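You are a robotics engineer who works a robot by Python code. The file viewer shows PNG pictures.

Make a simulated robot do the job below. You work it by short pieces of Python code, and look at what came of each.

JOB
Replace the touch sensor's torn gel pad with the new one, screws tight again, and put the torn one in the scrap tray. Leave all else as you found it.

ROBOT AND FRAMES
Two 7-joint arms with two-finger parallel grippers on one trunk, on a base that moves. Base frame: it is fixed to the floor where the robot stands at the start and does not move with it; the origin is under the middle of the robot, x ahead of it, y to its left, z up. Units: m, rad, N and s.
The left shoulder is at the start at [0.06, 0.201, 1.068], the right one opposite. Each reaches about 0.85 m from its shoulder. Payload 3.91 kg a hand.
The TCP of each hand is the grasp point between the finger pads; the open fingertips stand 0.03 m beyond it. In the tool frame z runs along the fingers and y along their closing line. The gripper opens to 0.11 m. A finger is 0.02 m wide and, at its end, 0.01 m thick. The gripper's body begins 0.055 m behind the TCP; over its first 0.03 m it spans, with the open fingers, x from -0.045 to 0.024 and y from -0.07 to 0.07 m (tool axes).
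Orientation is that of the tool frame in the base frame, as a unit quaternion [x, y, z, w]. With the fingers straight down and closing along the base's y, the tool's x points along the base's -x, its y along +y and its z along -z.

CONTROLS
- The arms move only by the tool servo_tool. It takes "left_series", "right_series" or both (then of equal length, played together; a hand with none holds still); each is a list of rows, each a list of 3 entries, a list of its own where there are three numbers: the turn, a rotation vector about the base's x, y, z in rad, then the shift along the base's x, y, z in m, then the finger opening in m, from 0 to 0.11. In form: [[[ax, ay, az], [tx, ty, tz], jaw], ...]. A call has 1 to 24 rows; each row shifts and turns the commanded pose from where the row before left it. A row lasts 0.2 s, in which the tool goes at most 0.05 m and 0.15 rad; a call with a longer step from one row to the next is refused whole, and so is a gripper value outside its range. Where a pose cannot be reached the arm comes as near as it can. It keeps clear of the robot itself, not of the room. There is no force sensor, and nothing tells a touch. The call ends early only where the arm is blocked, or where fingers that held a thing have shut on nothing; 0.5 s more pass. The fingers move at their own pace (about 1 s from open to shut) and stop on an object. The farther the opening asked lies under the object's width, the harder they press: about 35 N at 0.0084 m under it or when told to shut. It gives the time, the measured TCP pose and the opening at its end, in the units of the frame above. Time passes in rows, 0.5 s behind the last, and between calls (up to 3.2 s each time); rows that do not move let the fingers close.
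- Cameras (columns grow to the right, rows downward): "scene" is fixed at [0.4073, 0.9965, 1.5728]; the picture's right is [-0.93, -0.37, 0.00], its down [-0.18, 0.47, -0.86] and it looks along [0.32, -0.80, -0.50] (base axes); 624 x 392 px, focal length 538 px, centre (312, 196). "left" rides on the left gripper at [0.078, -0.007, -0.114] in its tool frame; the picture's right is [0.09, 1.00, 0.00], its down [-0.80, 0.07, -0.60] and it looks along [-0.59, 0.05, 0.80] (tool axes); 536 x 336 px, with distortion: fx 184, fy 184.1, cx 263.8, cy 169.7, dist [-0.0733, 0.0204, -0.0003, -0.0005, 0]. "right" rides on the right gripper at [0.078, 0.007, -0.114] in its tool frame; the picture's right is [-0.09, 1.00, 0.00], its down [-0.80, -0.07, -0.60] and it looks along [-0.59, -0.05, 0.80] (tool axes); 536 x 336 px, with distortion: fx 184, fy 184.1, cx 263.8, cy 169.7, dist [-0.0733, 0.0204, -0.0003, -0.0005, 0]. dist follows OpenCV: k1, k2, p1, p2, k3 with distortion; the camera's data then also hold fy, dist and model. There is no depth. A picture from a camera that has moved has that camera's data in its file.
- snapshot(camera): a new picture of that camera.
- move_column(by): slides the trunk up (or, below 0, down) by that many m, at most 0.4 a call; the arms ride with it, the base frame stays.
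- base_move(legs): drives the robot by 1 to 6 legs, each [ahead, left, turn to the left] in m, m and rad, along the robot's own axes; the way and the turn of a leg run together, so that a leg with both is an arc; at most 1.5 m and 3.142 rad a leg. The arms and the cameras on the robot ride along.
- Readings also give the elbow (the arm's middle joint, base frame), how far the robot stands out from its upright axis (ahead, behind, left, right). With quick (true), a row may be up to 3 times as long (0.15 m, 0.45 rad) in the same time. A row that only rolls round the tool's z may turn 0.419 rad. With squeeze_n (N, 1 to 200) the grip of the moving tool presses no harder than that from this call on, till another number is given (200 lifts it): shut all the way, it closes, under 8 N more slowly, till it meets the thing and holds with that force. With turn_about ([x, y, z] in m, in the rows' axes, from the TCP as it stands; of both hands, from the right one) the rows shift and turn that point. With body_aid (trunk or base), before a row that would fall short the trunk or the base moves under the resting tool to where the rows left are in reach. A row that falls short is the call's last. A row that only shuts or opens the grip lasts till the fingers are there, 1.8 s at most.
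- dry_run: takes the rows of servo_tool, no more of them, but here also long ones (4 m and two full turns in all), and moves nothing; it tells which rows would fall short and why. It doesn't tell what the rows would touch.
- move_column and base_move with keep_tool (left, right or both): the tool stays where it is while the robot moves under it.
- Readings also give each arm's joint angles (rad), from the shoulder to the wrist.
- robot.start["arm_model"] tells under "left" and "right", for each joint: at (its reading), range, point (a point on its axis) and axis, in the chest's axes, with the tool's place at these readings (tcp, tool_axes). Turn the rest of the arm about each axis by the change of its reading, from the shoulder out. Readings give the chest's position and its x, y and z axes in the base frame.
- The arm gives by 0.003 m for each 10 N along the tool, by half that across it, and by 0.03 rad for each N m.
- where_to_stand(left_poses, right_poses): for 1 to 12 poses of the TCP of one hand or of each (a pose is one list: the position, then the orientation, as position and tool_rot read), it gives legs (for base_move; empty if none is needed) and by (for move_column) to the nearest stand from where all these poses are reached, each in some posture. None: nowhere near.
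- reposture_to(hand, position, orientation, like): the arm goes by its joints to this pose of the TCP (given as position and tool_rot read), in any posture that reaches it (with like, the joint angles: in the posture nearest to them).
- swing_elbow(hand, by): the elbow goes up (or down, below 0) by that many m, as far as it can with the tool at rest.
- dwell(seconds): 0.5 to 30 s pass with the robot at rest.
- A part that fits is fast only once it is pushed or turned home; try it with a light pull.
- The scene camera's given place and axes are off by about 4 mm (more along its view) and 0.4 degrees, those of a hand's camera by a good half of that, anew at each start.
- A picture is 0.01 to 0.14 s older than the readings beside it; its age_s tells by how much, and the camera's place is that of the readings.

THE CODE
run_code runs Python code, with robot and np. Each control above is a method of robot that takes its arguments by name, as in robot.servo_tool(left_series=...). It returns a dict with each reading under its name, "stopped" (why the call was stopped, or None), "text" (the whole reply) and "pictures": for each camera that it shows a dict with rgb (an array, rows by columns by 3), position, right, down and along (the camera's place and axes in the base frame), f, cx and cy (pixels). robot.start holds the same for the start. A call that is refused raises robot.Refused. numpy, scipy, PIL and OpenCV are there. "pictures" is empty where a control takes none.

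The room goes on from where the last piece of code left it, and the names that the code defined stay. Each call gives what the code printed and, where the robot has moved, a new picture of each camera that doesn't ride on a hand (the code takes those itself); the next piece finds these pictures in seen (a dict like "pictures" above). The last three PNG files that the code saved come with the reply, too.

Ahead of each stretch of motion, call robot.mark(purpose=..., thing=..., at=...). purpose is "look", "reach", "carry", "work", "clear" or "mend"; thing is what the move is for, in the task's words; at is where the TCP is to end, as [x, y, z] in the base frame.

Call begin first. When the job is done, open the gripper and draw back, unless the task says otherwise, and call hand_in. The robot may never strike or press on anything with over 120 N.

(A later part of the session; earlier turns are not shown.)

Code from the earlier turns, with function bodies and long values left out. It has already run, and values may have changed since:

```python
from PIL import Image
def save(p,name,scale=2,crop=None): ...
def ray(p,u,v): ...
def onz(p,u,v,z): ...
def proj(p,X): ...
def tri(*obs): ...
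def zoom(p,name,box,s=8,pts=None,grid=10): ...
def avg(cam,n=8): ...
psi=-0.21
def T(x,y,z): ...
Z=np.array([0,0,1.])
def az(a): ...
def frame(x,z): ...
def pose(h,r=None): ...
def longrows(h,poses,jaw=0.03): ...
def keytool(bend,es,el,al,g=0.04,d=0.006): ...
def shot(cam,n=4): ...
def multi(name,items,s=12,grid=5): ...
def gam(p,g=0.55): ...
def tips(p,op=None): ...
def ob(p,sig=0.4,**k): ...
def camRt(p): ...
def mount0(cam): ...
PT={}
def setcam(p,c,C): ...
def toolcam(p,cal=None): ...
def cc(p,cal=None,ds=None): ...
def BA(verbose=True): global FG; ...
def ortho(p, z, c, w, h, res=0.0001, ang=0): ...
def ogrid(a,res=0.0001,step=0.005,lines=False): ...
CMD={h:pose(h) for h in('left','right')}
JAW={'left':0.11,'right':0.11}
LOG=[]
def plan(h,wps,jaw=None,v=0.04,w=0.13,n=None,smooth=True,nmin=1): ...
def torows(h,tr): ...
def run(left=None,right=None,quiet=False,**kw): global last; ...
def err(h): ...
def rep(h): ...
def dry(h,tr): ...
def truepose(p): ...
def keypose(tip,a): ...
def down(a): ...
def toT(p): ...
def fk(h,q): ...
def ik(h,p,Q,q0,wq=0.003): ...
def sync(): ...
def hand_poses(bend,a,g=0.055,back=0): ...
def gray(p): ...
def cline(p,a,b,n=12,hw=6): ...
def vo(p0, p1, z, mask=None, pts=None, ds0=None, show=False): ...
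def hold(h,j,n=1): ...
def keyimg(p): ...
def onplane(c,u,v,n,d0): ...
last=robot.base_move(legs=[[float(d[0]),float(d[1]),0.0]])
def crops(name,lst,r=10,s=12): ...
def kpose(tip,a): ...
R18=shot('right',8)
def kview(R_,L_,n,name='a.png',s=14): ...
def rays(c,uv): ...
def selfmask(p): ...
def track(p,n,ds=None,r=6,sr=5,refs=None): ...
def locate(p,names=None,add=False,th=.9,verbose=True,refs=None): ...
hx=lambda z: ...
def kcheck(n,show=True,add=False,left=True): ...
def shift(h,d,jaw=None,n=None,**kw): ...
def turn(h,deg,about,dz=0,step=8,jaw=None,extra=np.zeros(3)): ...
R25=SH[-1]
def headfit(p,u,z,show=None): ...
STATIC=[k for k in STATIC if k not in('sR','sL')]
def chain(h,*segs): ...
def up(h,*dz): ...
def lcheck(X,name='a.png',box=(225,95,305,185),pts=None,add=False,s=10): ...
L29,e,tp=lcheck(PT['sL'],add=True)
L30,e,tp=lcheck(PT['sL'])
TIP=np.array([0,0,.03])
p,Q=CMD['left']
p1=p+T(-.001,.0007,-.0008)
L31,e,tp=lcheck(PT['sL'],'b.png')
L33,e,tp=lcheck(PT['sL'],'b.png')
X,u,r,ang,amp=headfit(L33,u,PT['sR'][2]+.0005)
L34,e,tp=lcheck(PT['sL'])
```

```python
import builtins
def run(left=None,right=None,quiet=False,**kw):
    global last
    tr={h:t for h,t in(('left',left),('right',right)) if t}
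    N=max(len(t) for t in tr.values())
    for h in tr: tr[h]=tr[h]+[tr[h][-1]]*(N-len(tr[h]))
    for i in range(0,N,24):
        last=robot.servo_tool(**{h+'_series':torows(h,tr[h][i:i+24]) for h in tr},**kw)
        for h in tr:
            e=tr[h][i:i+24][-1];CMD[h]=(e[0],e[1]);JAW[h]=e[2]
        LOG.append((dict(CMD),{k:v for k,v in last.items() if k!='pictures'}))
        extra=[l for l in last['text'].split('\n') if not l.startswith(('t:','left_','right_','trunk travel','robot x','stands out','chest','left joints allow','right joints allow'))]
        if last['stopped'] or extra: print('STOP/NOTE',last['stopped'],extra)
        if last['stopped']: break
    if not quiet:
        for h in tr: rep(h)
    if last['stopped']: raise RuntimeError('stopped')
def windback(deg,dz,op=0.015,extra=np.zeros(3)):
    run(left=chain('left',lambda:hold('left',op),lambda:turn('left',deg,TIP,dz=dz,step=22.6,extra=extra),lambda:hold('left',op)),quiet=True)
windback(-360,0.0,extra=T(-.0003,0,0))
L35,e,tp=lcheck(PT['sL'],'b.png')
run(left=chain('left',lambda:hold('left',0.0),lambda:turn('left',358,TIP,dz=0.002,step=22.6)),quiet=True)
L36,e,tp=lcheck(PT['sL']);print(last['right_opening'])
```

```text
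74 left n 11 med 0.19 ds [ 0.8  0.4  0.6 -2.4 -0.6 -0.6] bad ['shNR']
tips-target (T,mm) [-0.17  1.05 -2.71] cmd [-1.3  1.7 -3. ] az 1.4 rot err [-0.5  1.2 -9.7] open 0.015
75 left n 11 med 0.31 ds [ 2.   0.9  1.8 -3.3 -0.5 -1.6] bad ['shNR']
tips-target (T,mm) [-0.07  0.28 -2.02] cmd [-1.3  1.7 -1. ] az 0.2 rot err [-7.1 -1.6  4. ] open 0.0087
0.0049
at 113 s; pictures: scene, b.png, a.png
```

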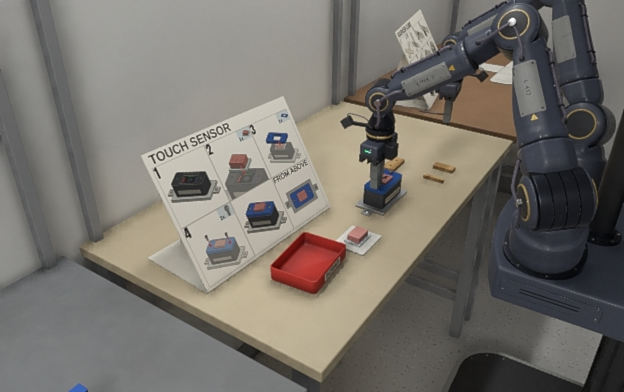

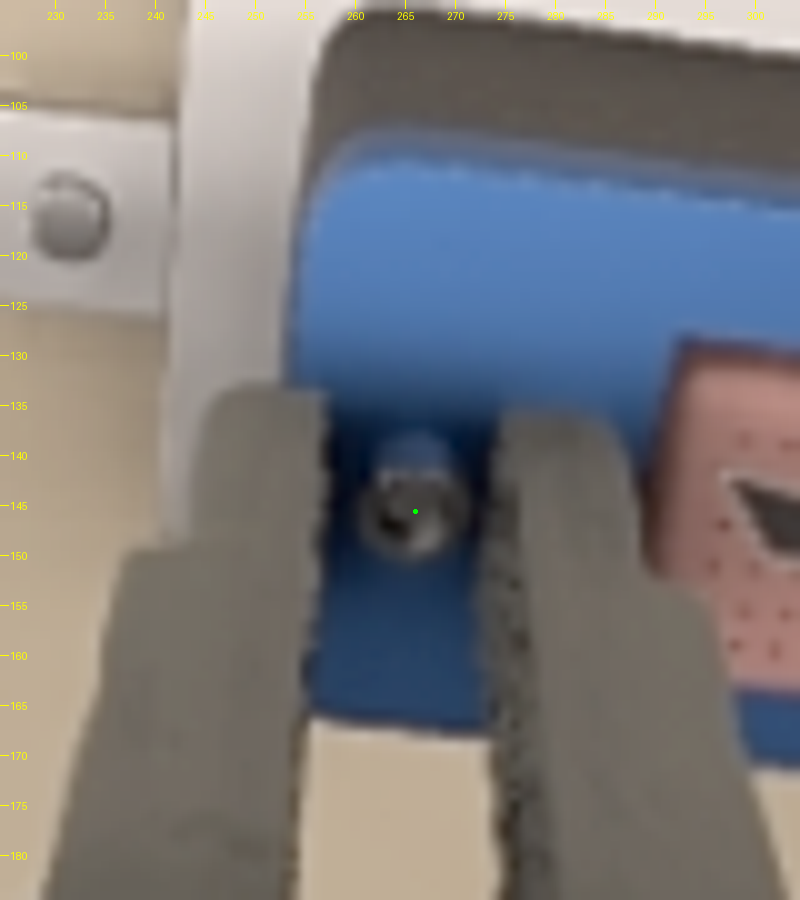

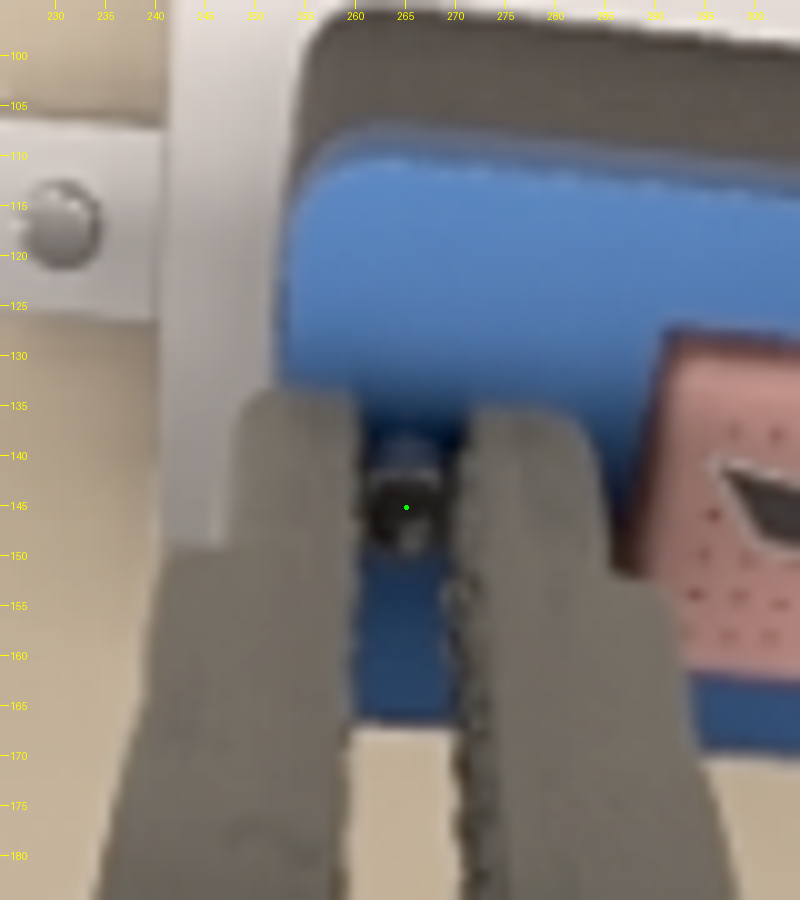

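```python
ims=[]
for p in(L29,L30,L31,L34,L35,L36):
    locate(p,['tear1','tear2','tear3','tear4','plFL','tbFL','tbNL'],refs=[L29['id']] if p is not L29 else None)
    ims.append(ogrid(ortho(cc(gam(p,.5)),PT['sL'][2],PT['sL'],0.02,0.024,res=0.00004,ang=psi),0.00004,0.002,lines=True))
Image.fromarray(np.vstack([np.hstack(ims[:3]),np.hstack(ims[3:])])).save('a.png')
R32=shot('right',8);save(R32,'r.png',2.5)
```

```text
67 left n 4 med 0.18 ds [ 1.2 -0.9  0.  -1.2 -0.2 -1.2] bad []
68 left n 4 med 0.14 ds [ 1.2 -0.  -0.3 -1.9 -0.6 -2. ] bad []
69 left n 4 med 0.16 ds [ 1.3  0.1 -0.2 -1.2 -0.3 -1.2] bad []
73 left n 4 med 0.19 ds [ 1.6  0.2 -0.7 -2.4 -0.7 -2.9] bad []
74 left n 4 med 0.11 ds [ 0.6  0.2 -0.  -1.6 -0.4 -1.9] bad []
75 left n 4 med 0.14 ds [ 1.5  0.6  0.8 -2.  -1.  -2.9] bad []
at 113 s; pictures: a.png, r.png
```

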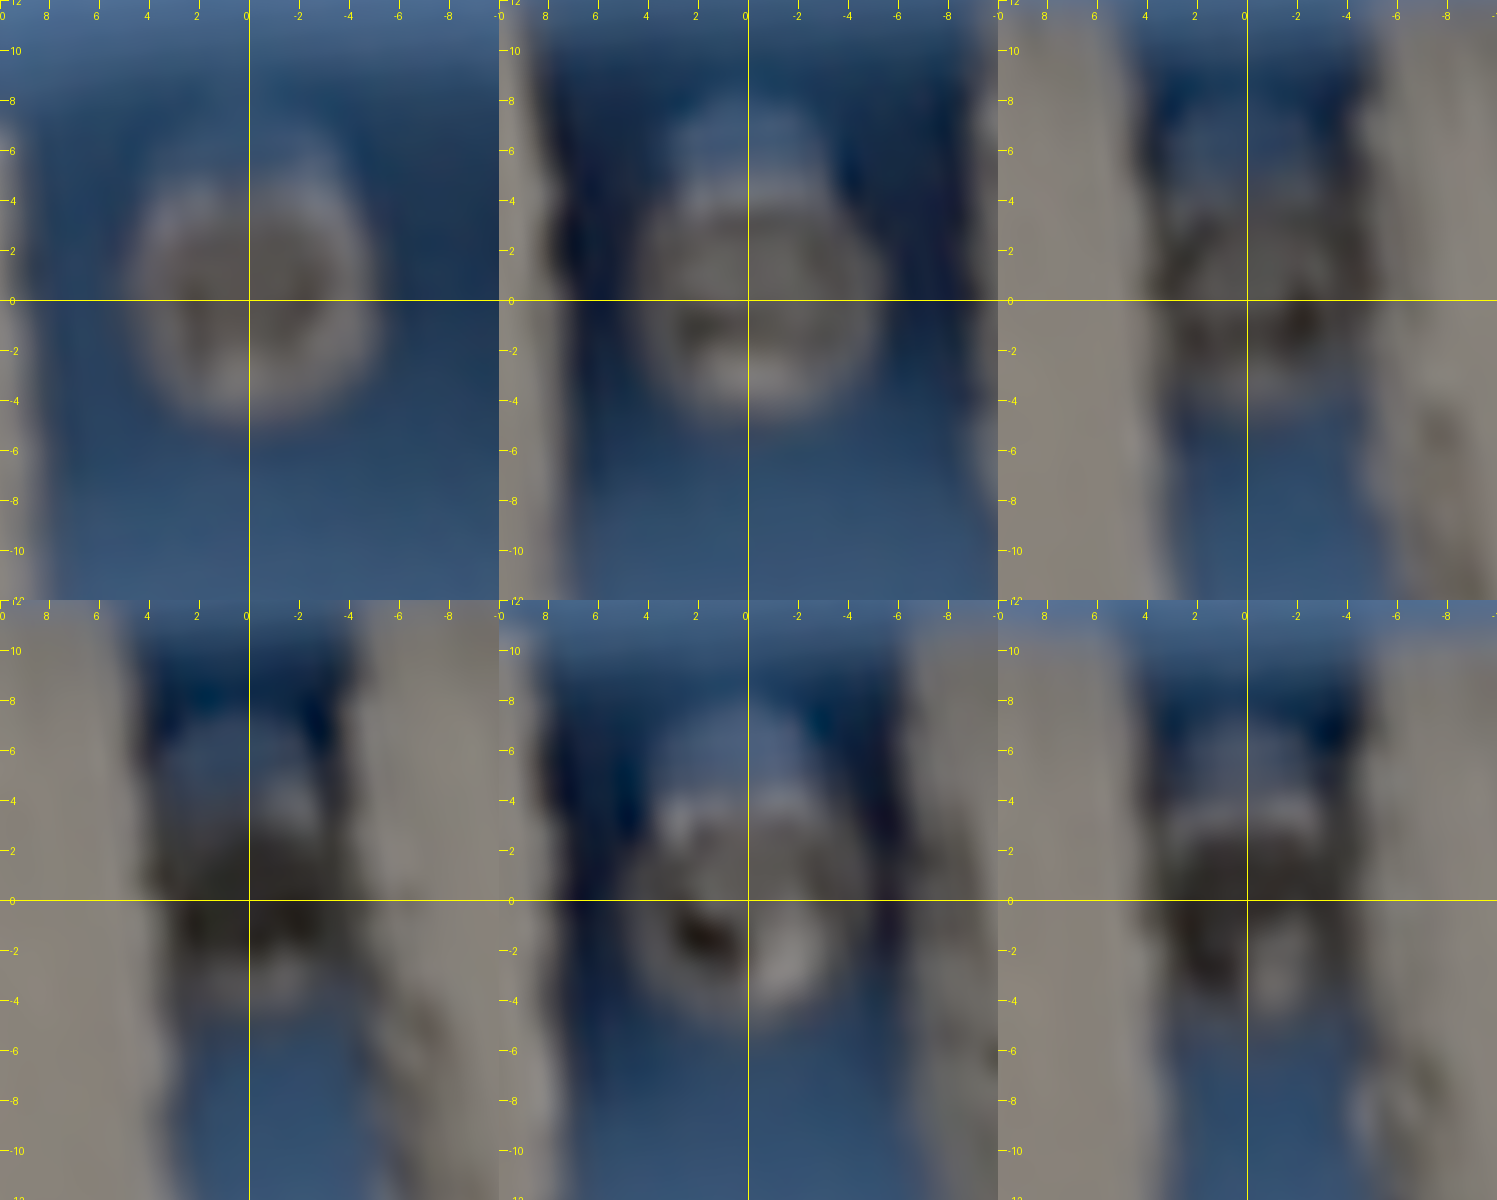

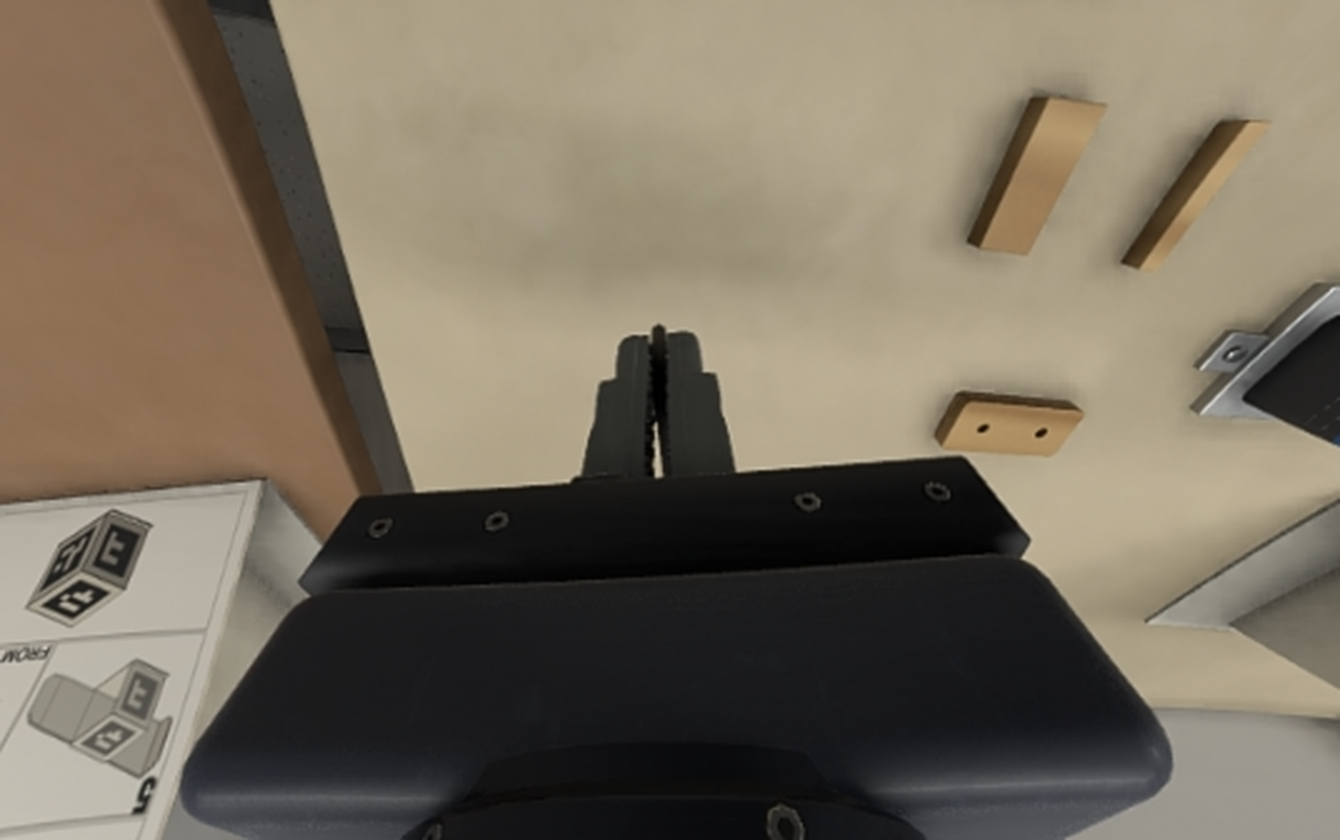

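```python
STATIC=[k for k in STATIC if k!='shNR']
def stroke_out(n,back_dz,extra=np.zeros(3),deg=358):
    windback(-deg,back_dz,extra=extra)
    La,e0,_=lcheck(PT[n],'b.png')
    run(left=chain('left',lambda:hold('left',0.0),lambda:turn('left',deg,TIP,dz=0.0022,step=22.6)),quiet=True)
    Lb,e1,_=lcheck(PT[n]);print('--- rise',round(e1[2]-e0[2],2))
    return e0,e1
NS={'sL':2,'sR':0}
for i in range(2):
    e0,e1=stroke_out('sL',-0.002 if i==0 else -0.0015,extra=T(0,-.0005,0) if i==0 else np.zeros(3));NS['sL']+=1
    if e1[2]-e0[2]>1.5 or e1[2]-e0[2]<.2 or last['left_opening']<.008: break
print(NS)
```

```text
77 left n 10 med 0.15 ds [ 1.6  0.9 -0.5 -3.9 -1.7 -1.2] bad []
tips-target (T,mm) [-0.44  0.57 -3.39] cmd [-1.3  1.2 -3. ] az 1.5 rot err [-7.7 -1.  -8.3] open 0.0146
78 left n 10 med 0.18 ds [ 0.3 -0.5  0.3 -5.2 -1.7 -6.7] bad []
tips-target (T,mm) [-0.32  0.29 -2.54] cmd [-1.3  1.2 -0.8] az 359.9 rot err [-8.5 -5.1 -1.1] open 0.0086
--- rise 0.85
79 left n 10 med 0.21 ds [ 2.5  0.1 -0.8 -3.8 -2.1 -2.7] bad []
tips-target (T,mm) [ 0.35  0.7  -3.51] cmd [-1.3  1.2 -2.3] az 1.7 rot err [-1.3 -2.6 -5.9] open 0.0148
80 left n 10 med 0.2 ds [ 2.4  0.1  0.1 -3.1 -2.1 -2.8] bad []
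tips-target (T,mm) [ 0.63 -0.06 -0.99] cmd [-1.3  1.2 -0.1] az 0.0 rot err [-4.2 -6.8  0.9] open 0.0087
--- rise 2.51
{'sL': 4, 'sR': 0}
at 131 s; pictures: scene, b.png, a.png
```

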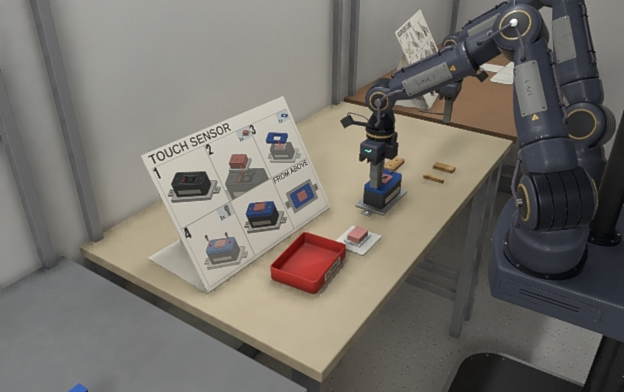

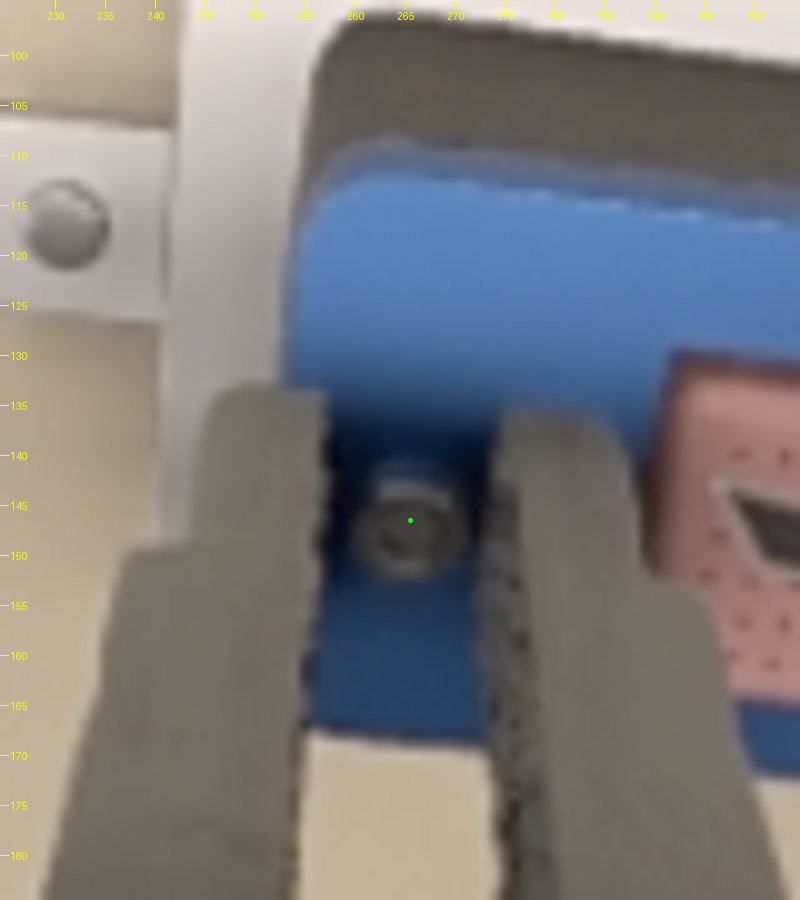

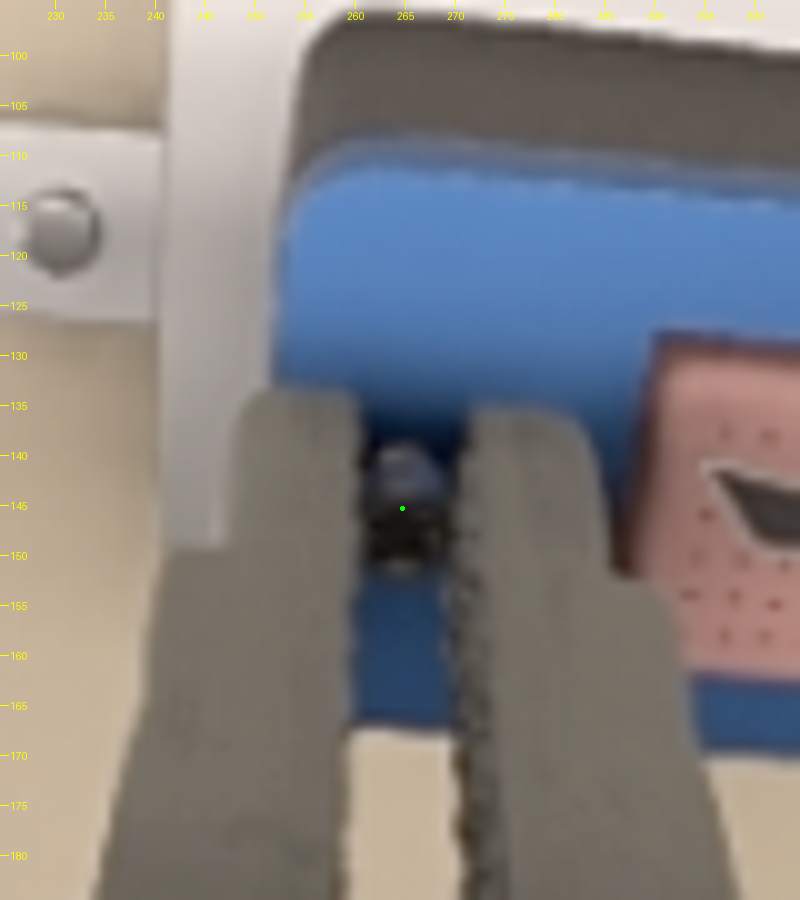

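```python
robot.mark(purpose='carry',thing='left screw to the screw block',at=(PT['hL']+[0,0,.035]).tolist())
shift('left',[0,0,3.0],quiet=True)
L37,e,tp=lcheck(PT['sL'],'b.png')
if e[2]-e1[2]>2.0:
    shift('left',[0,0,16.0],quiet=True,n=3)
    L38,e,tp=lcheck(PT['sL']);S6=shot('scene',12);zoom(gam(S6,.7),'b.png',(355,155,405,200),18,grid=5)
```

```text
81 left n 11 med 0.15 ds [ 1.2  0.3 -0.1 -4.  -1.4 -0.1] bad []
tips-target (T,mm) [0.15 0.47 1.69] cmd [-1.3  1.2  2.9] az 360.0 rot err [-5.4 -4.4 -0.6] open 0.0087
82 left n 13 med 0.17 ds [ 1.5 -0.   0.5 -3.5 -0.1 -0.2] bad ['tbNL', 'r2NL']
tips-target (T,mm) [-1.02  0.31 17.45] cmd [-1.3  1.2 18.9] az 360.0 rot err [-5.2 -3.  -0.7] open 0.0087
at 132 s; pictures: scene, a.png, b.png
```

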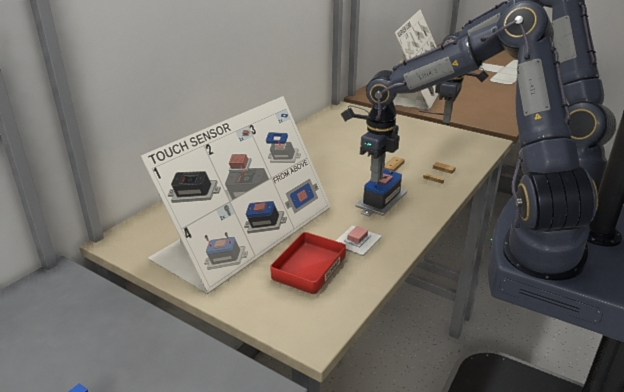

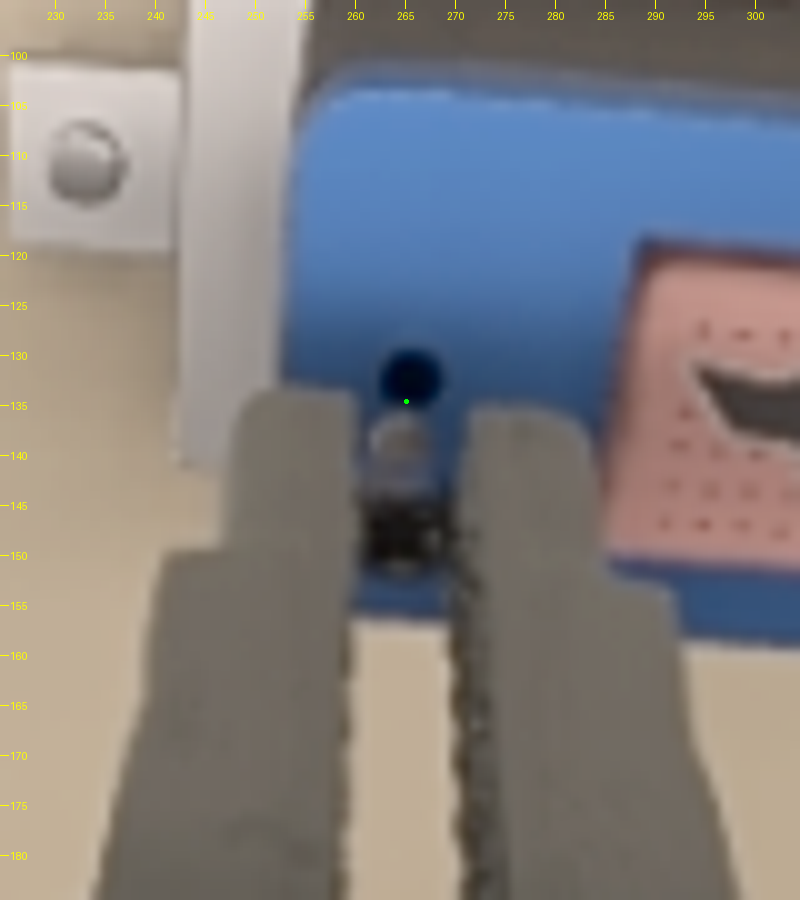

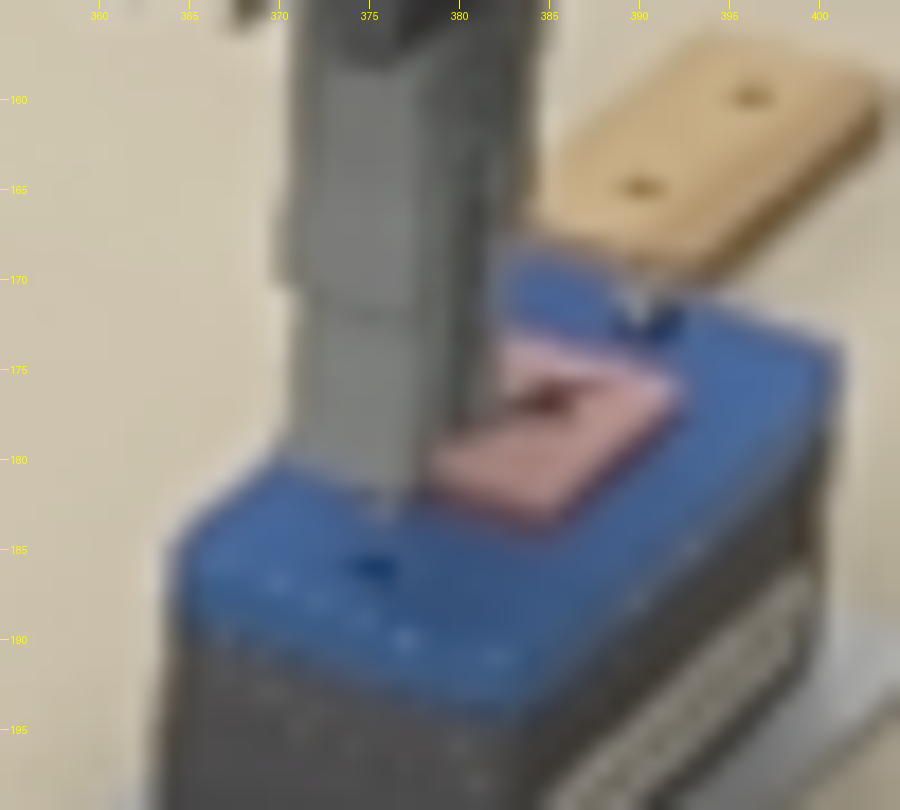

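```python
tL=toolcam(L38);print(onplane(tL,264.5,138.3,Z,.0415),onplane(tL,264.7,148,Z,.024))
ST=np.array([-0.0004,0,0.0415])
def spose(tip,a,S_=None): Q=down(a);return np.array(tip)-Q.apply(ST if S_ is None else S_),Q
p,Q=CMD['left'];g=spose(PT['hL']+T(0,.001,.005),180)
tr=plan('left',[(p+T(0.005,-.02,.02),down(335)),(T(.755,-.19,.965),down(220)),(g[0]+[0,0,.025],down(188)),g],w=.145,n=24)
print(max(np.linalg.norm(r[0]) for r in torows('left',tr)));dry('left',tr)
```

```text
[ 0.     -0.0003  0.0415] [-0.0005 -0.0001  0.024 ]
0.13900852449512424
every row is in reach
at 132 s; pictures: scene
```

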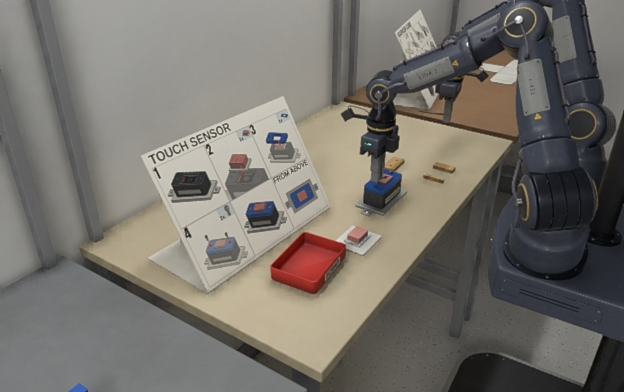

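```python
run(left=tr)
def settle(t=0.5):
    global last
    last=robot.dwell(seconds=t)
settle()
def scheck(X,rview=True):
    L_,e,(t,Q)=lcheck(X,None);tip=t+Q.apply(ST);e=toT(tip-X)*1000;print('screw tip - hole',e.round(2))
    it=[(gam(L_,.55),(248,120,282,160),np.vstack([proj(cc(L_),X),proj(toolcam(L_),ST)]))]
    if rview:
        R_=shot('right',8);locate(R_);b=proj(cc(R_),X)[0].round().astype(int)
        it.append((gam(R_,.6),(b[0]-20,b[1]-20,b[0]+24,b[1]+20),proj(cc(R_),np.array([X,tip]))))
    multi('a.png',it,19);return L_,e,(t,Q)
L39,e,tp=scheck(PT['hL']);save(L39,'l.png',2)
```

```text
left t 137.5 [ 0.6996 -0.3756  0.9038] err mm [-2.3 -2.1 -3.8] mrad [6.2 1.4 3.7] open 0.0087 q [-0.787, 1.286, -0.358, 0.932, 0.068, 1.162, 0.569]
84 left n 3 med 0.2 ds [ 1.2  0.1  1.1 -1.2 -0.6  0.4] bad []
tips-target (T,mm) [-1.09 -1.21 13.96] cmd [-0.4  1.  16.5] az 180.2 rot err [4.7 1.8 4.1] open 0.0087
screw tip - hole [-0.71 -1.16  2.46]
85 right n 2 med 0.25 ds [-0.3  1.2 -1.3 -1.2  0.3 -1.9] bad []
at 138 s; pictures: scene, a.png, l.png
```

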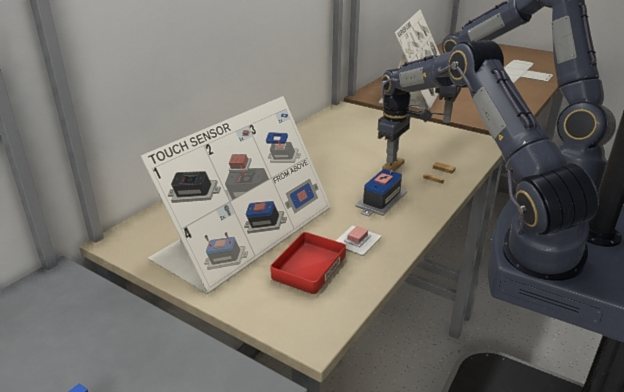

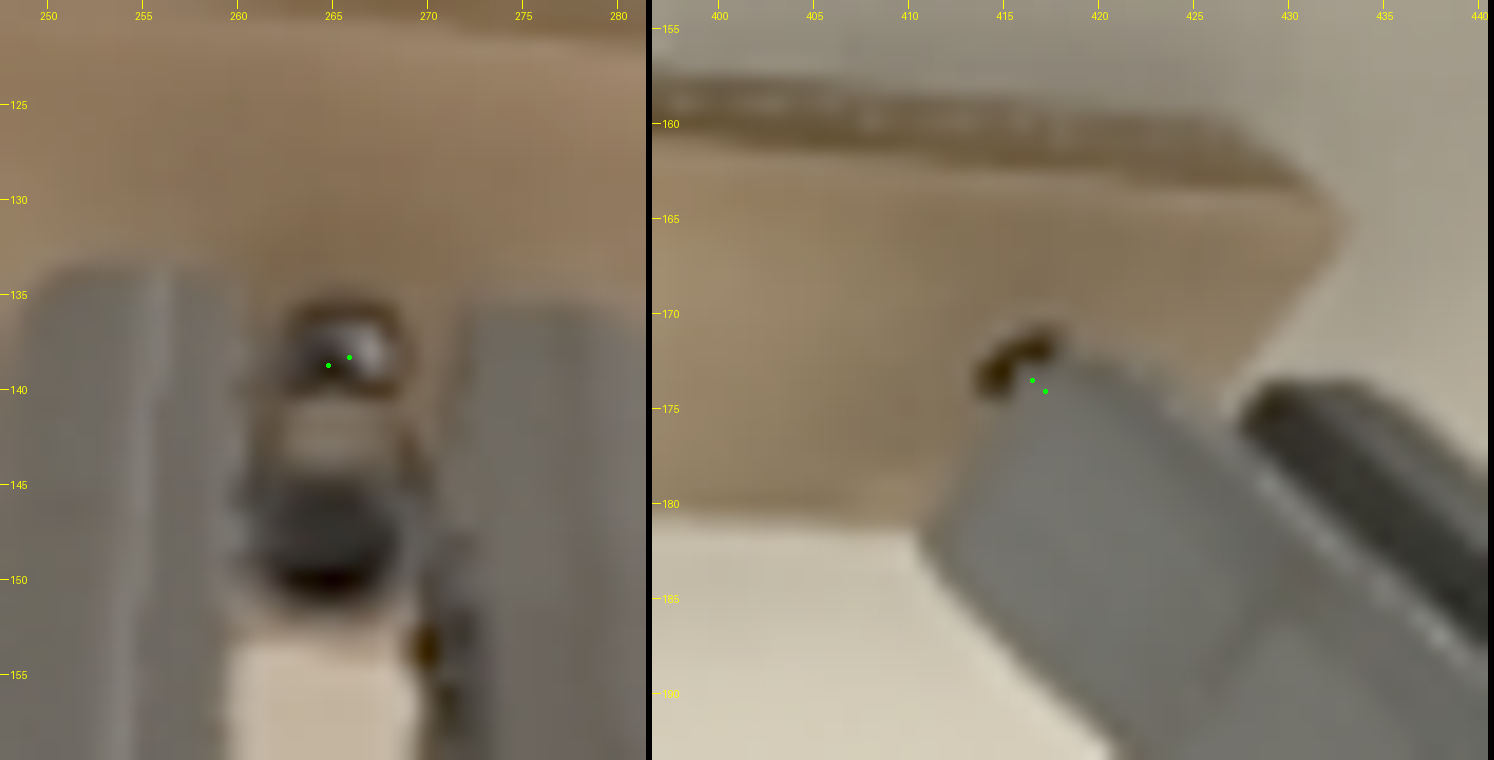

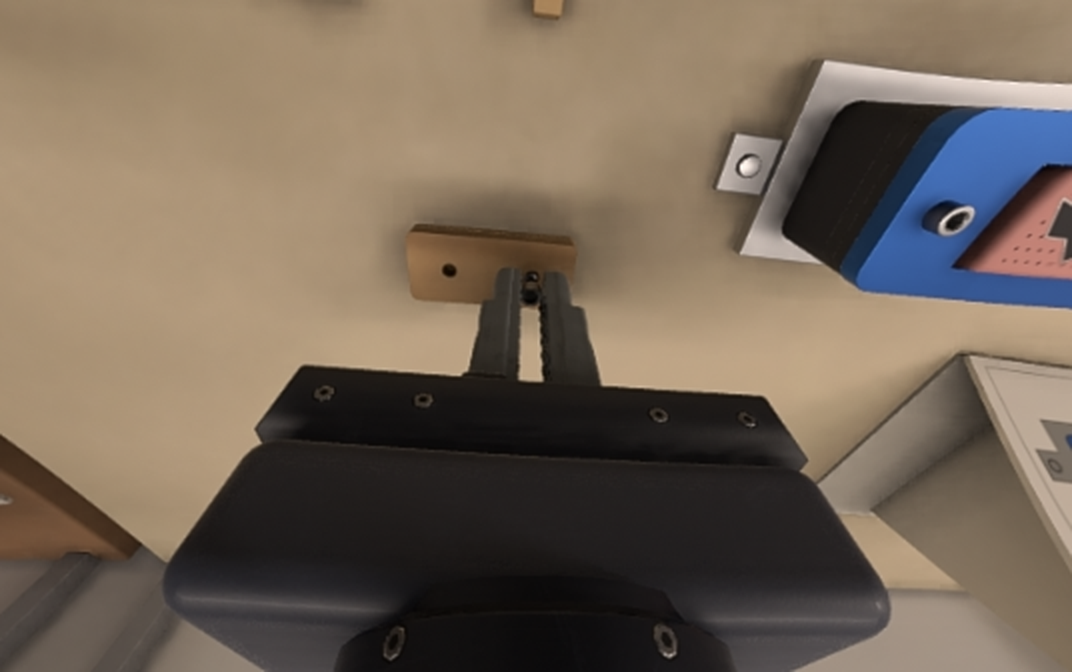

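```python
ST=np.array([-0.0004,0.0002,0.0415])
ob(L39,.3,hR=(224.6,135.2));locate(L39,add=True)
p,Q=CMD['left'];p1=p+T(.0006,.0009,0)
run(left=[(p1-[0,0,d],Q,0) for d in(.0008,.0016,.003,.005)],quiet=True)
L40,e,tp=scheck(PT['hL'])
```

```text
84 left n 3 med 0.2 ds [ 1.2  0.1  1.1 -1.2 -0.6  0.4] bad []
86 left n 3 med 0.21 ds [-0.3 -0.2  0.4 -0.7 -0.4 -1.4] bad []
tips-target (T,mm) [-1.54 -0.45  8.22] cmd [ 0.2  1.9 11.5] az 180.1 rot err [5.1 2.1 2.3] open 0.0087
screw tip - hole [-1.17 -0.19 -3.28]
87 right n 2 med 0.24 ds [-0.2  1.2 -1.2 -1.2  0.2 -1.9] bad []
at 139 s; pictures: scene, a.png
```

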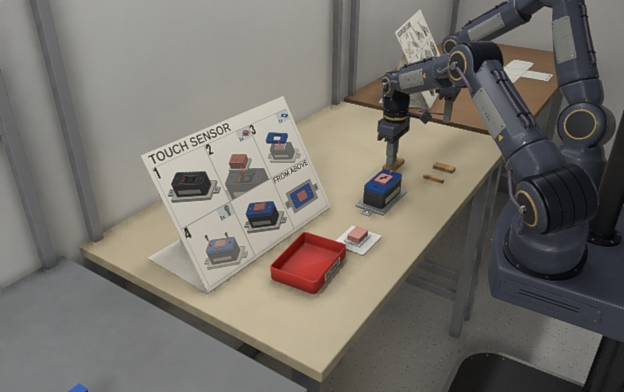

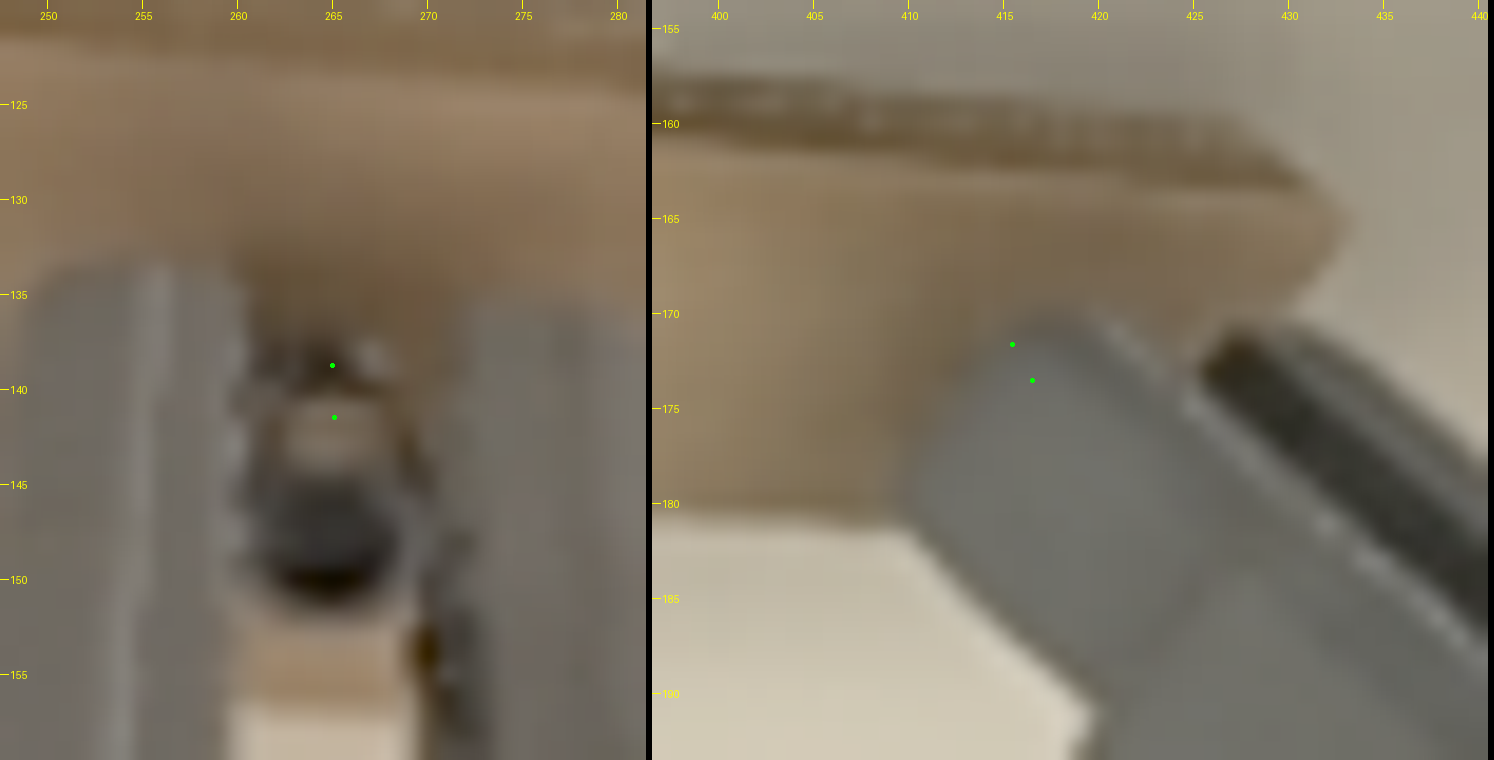

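```python
shift('left',[0.5,0.1,-5.0],quiet=True)
L41,e,tp=scheck(PT['hL'])
HL_CMD=CMD['left'];HL_SHOT=L41
```

```text
88 left n 3 med 0.26 ds [-0.5 -1.8 -1.5 -1.3 -0.7 -1.8] bad []
tips-target (T,mm) [-0.35  0.71  3.77] cmd [0.7 2.  6.5] az 180.1 rot err [4.6 1.7 1.9] open 0.0087
screw tip - hole [ 0.03  0.96 -7.73]
89 right n 2 med 0.24 ds [-0.2  1.2 -1.2 -1.2  0.3 -1.8] bad []
at 140 s; pictures: scene, a.png
```

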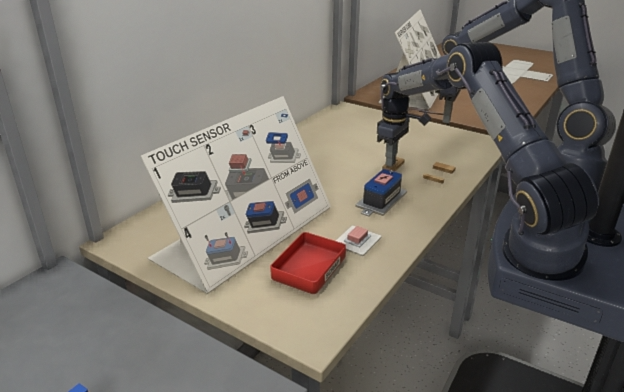

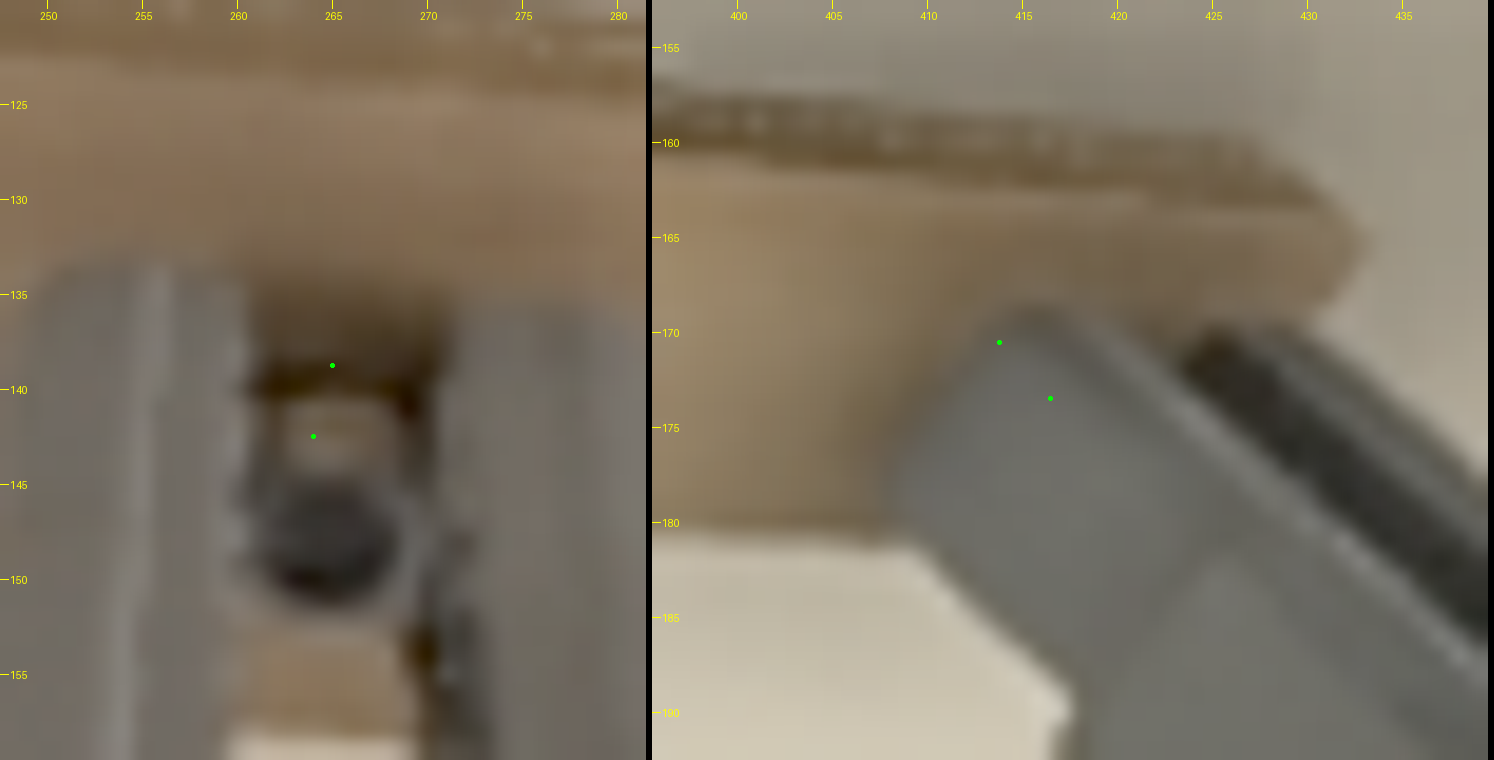

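```python
robot.mark(purpose='reach',thing='right screw',at=(PT['sR']+[0,0,.027]).tolist())
run(left=hold('left',0.016),quiet=True);L42,e,tp=scheck(PT['hL'],False)
p,Q=CMD['left'];g=(PT['sR']+T(-.0008,.0015,.037),down(2))
tr=chain('left',lambda:up('left',.012),lambda:plan('left',[(p+T(-.005,.01,.045),down(160)),(T(.725,-.14,.962),down(70)),(g[0]+[0,0,.004],down(15)),g],n=23))
print(max(np.linalg.norm(r[0]) for r in torows('left',tr)))
run(left=tr);settle()
L43,e,tp=lcheck(PT['sR'],'b.png',add=True);save(L43,'l.png',2.5)
```

```text
90 left n 3 med 0.24 ds [-0.1 -0.1  0.  -0.9 -0.5 -1.5] bad []
tips-target (T,mm) [-0.83 -0.07  3.76] cmd [0.7 2.  6.5] az 180.1 rot err [4.9 2.  2.2] open 0.0157
screw tip - hole [-0.45  0.19 -7.74]
0.14382805872916263
left t 145.8 [ 0.6685 -0.2356  0.9483] err mm [-1.3  0.6 -1.8] mrad [-2.   0.2 -3.1] open 0.0157 q [-0.33, 0.85, 0.279, 1.531, -0.592, 1.054, -2.248]
91 left n 11 med 0.2 ds [ 1.6 -0.4  0.2 -3.5 -1.2 -1.9] bad ['tbNL']
tips-target (T,mm) [-0.3   1.41  5.44] cmd [-0.8  1.5  7. ] az 1.9 rot err [-7.1 -2.3 -1.1] open 0.0157
at 146 s; pictures: scene, a.png, b.png, l.png
```

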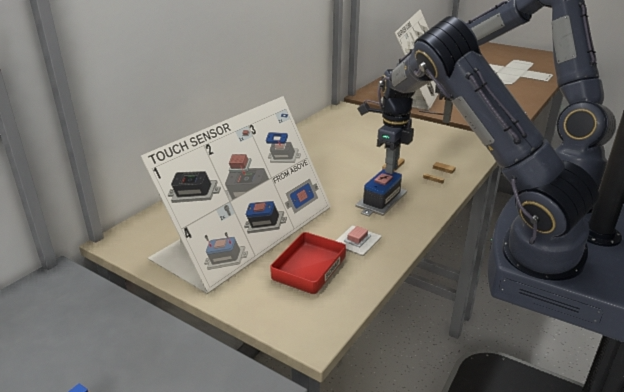

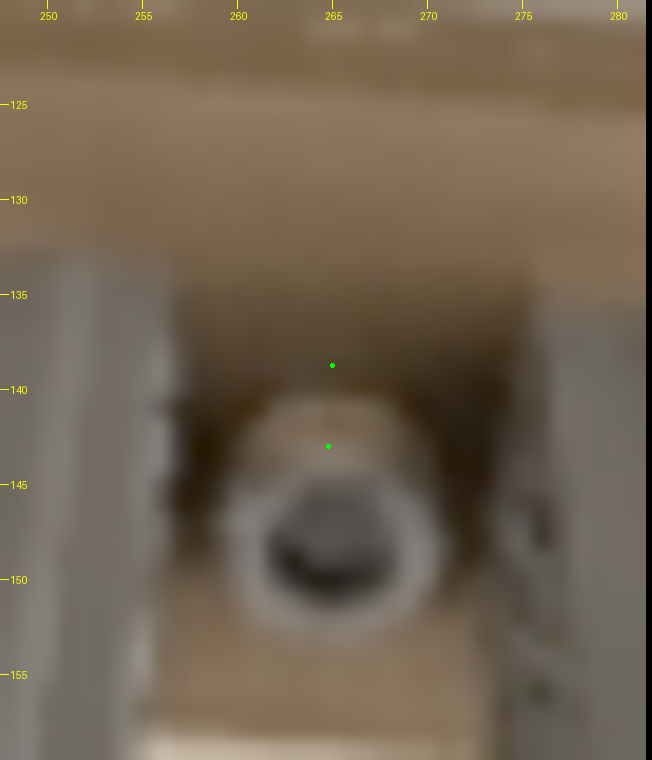

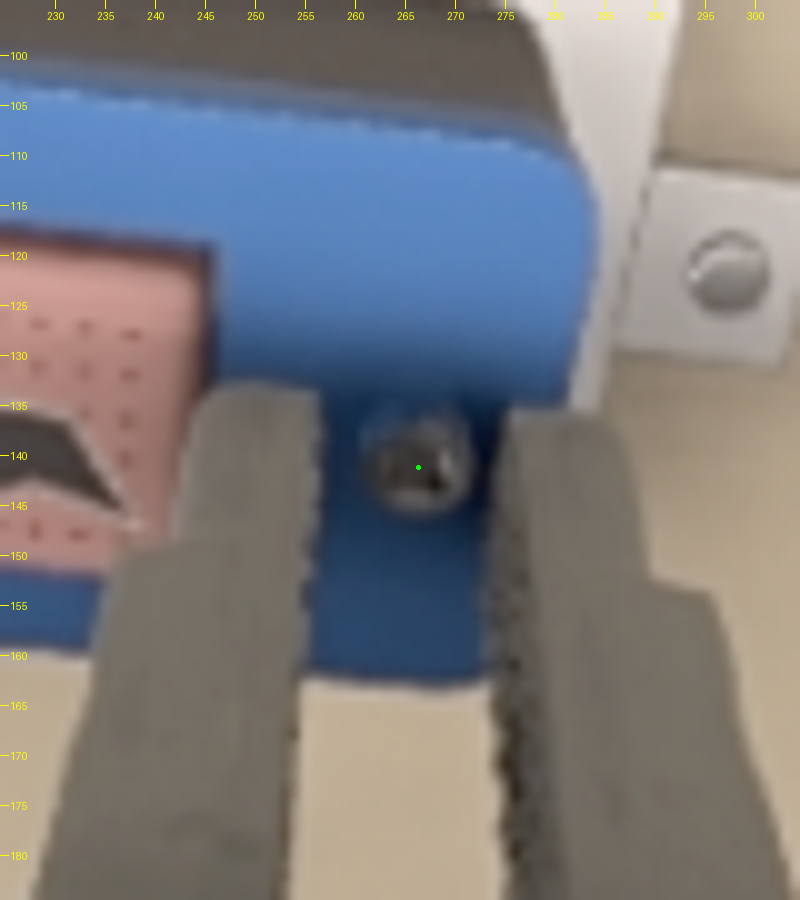

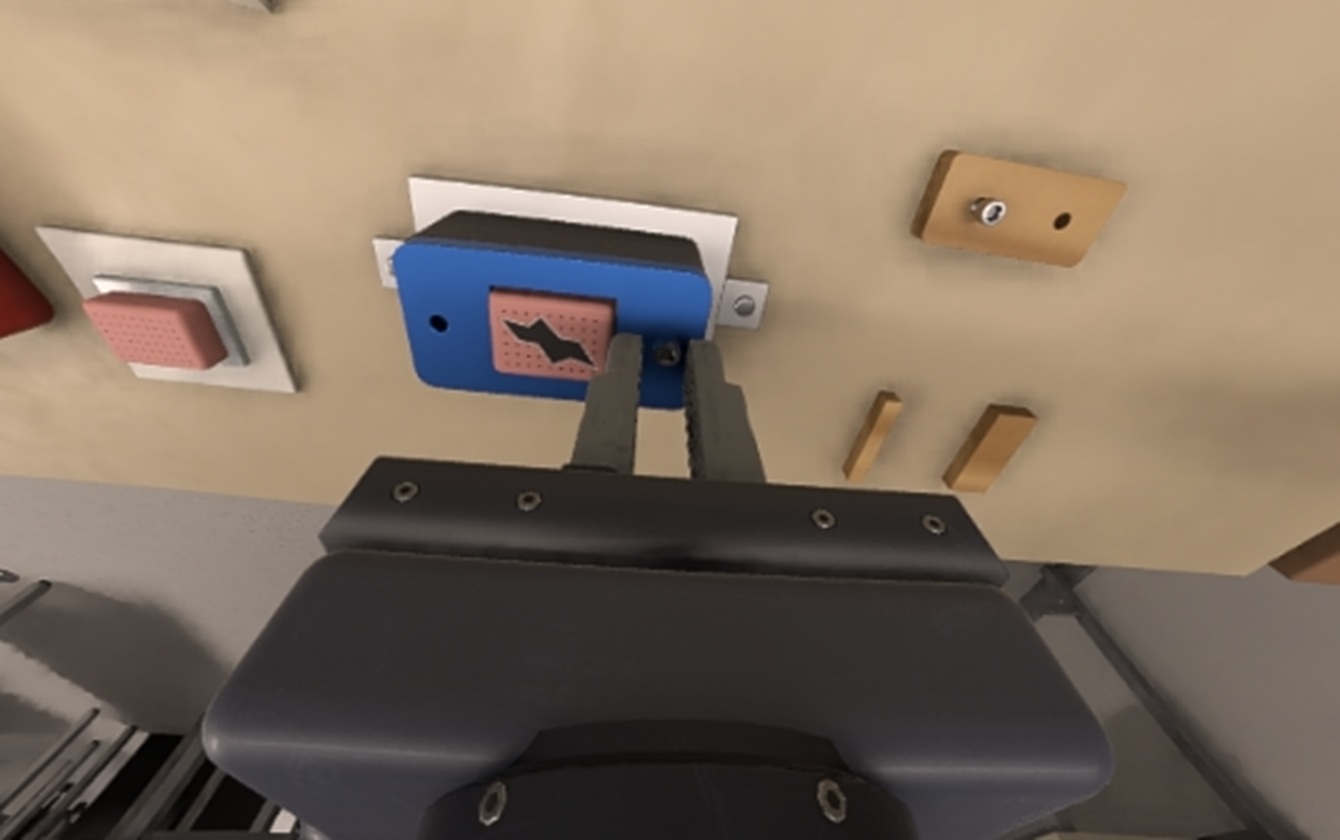

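```python
STATIC=[k for k in STATIC if k!='hL']
shift('left',[0.1,-1.2,-8.6],n=3,quiet=True)
L44,e0,tp=lcheck(PT['sR'],'b.png')
robot.mark(purpose='work',thing='right screw: spin it out',at=(PT['sR']+[0,0,.03]).tolist())
assert np.hypot(*e0[:2])<1.3
run(left=chain('left',lambda:hold('left',0.0),lambda:turn('left',358,TIP,dz=0.0009,step=22.6)),quiet=True)
L45,e1,tp=lcheck(PT['sR']);print('rise',e1[2]-e0[2])
for i in range(2):
    assert last['left_opening']>.008
    windback(-358,-0.0003)
    La,e0,_=lcheck(PT['sR'],'b.png')
    assert np.hypot(*e0[:2])<1.5
    run(left=chain('left',lambda:hold('left',0.0),lambda:turn('left',358,TIP,dz=0.0009 if i==0 else 0.0022,step=22.6)),quiet=True)
    Lb,e1,_=lcheck(PT['sR']);print('rise',e1[2]-e0[2])
```

```text
92 left n 9 med 0.16 ds [ 1.6  1.   0.8 -4.6 -0.9 -1.5] bad []
tips-target (T,mm) [-0.92 -0.   -3.48] cmd [-0.7  0.3 -1.6] az 2.0 rot err [-8.3 -2.3 -0.6] open 0.0157
93 left n 9 med 0.18 ds [ 1.2 -0.6  0.3 -3.  -0.8 -2.5] bad []
tips-target (T,mm) [ 0.53  0.39 -2.3 ] cmd [-0.7  0.3 -0.7] az 0.4 rot err [-8.6 -4.   7.1] open 0.0082
rise 1.1838775482467812
94 left n 9 med 0.19 ds [ 1.6 -0.1  0.3 -4.  -1.  -3. ] bad []
tips-target (T,mm) [-0.94  0.23 -1.7 ] cmd [-0.7  0.3 -1. ] az 1.9 rot err [-4.2  2.1 -2.2] open 0.0144
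95 left n 10 med 0.14 ds [-0.2 -0.   1.5 -2.4 -0.8 -4.5] bad []
tips-target (T,mm) [ 0.03  0.43 -0.3 ] cmd [-0.7  0.3 -0.1] az 0.3 rot err [-2.6  2.7  5.1] open 0.0085
rise 1.3986960554209782
96 left n 9 med 0.19 ds [ 0.6 -0.7 -0.5 -3.8  0.  -0.2] bad []
tips-target (T,mm) [-1.01  0.3   0.26] cmd [-0.7  0.3 -0.4] az 1.7 rot err [-1.8 -0.5 -5.3] open 0.0145
97 left n 10 med 0.14 ds [ 1.   0.5  0.6 -2.7 -1.2 -6. ] bad []
tips-target (T,mm) [-0.44  0.31  1.45] cmd [-0.7  0.3  1.8] az 359.8 rot err [-4.2 -3.9 -4.2] open 0.0083
rise 1.1939794138540183
at 169 s; pictures: scene, b.png, a.png
```

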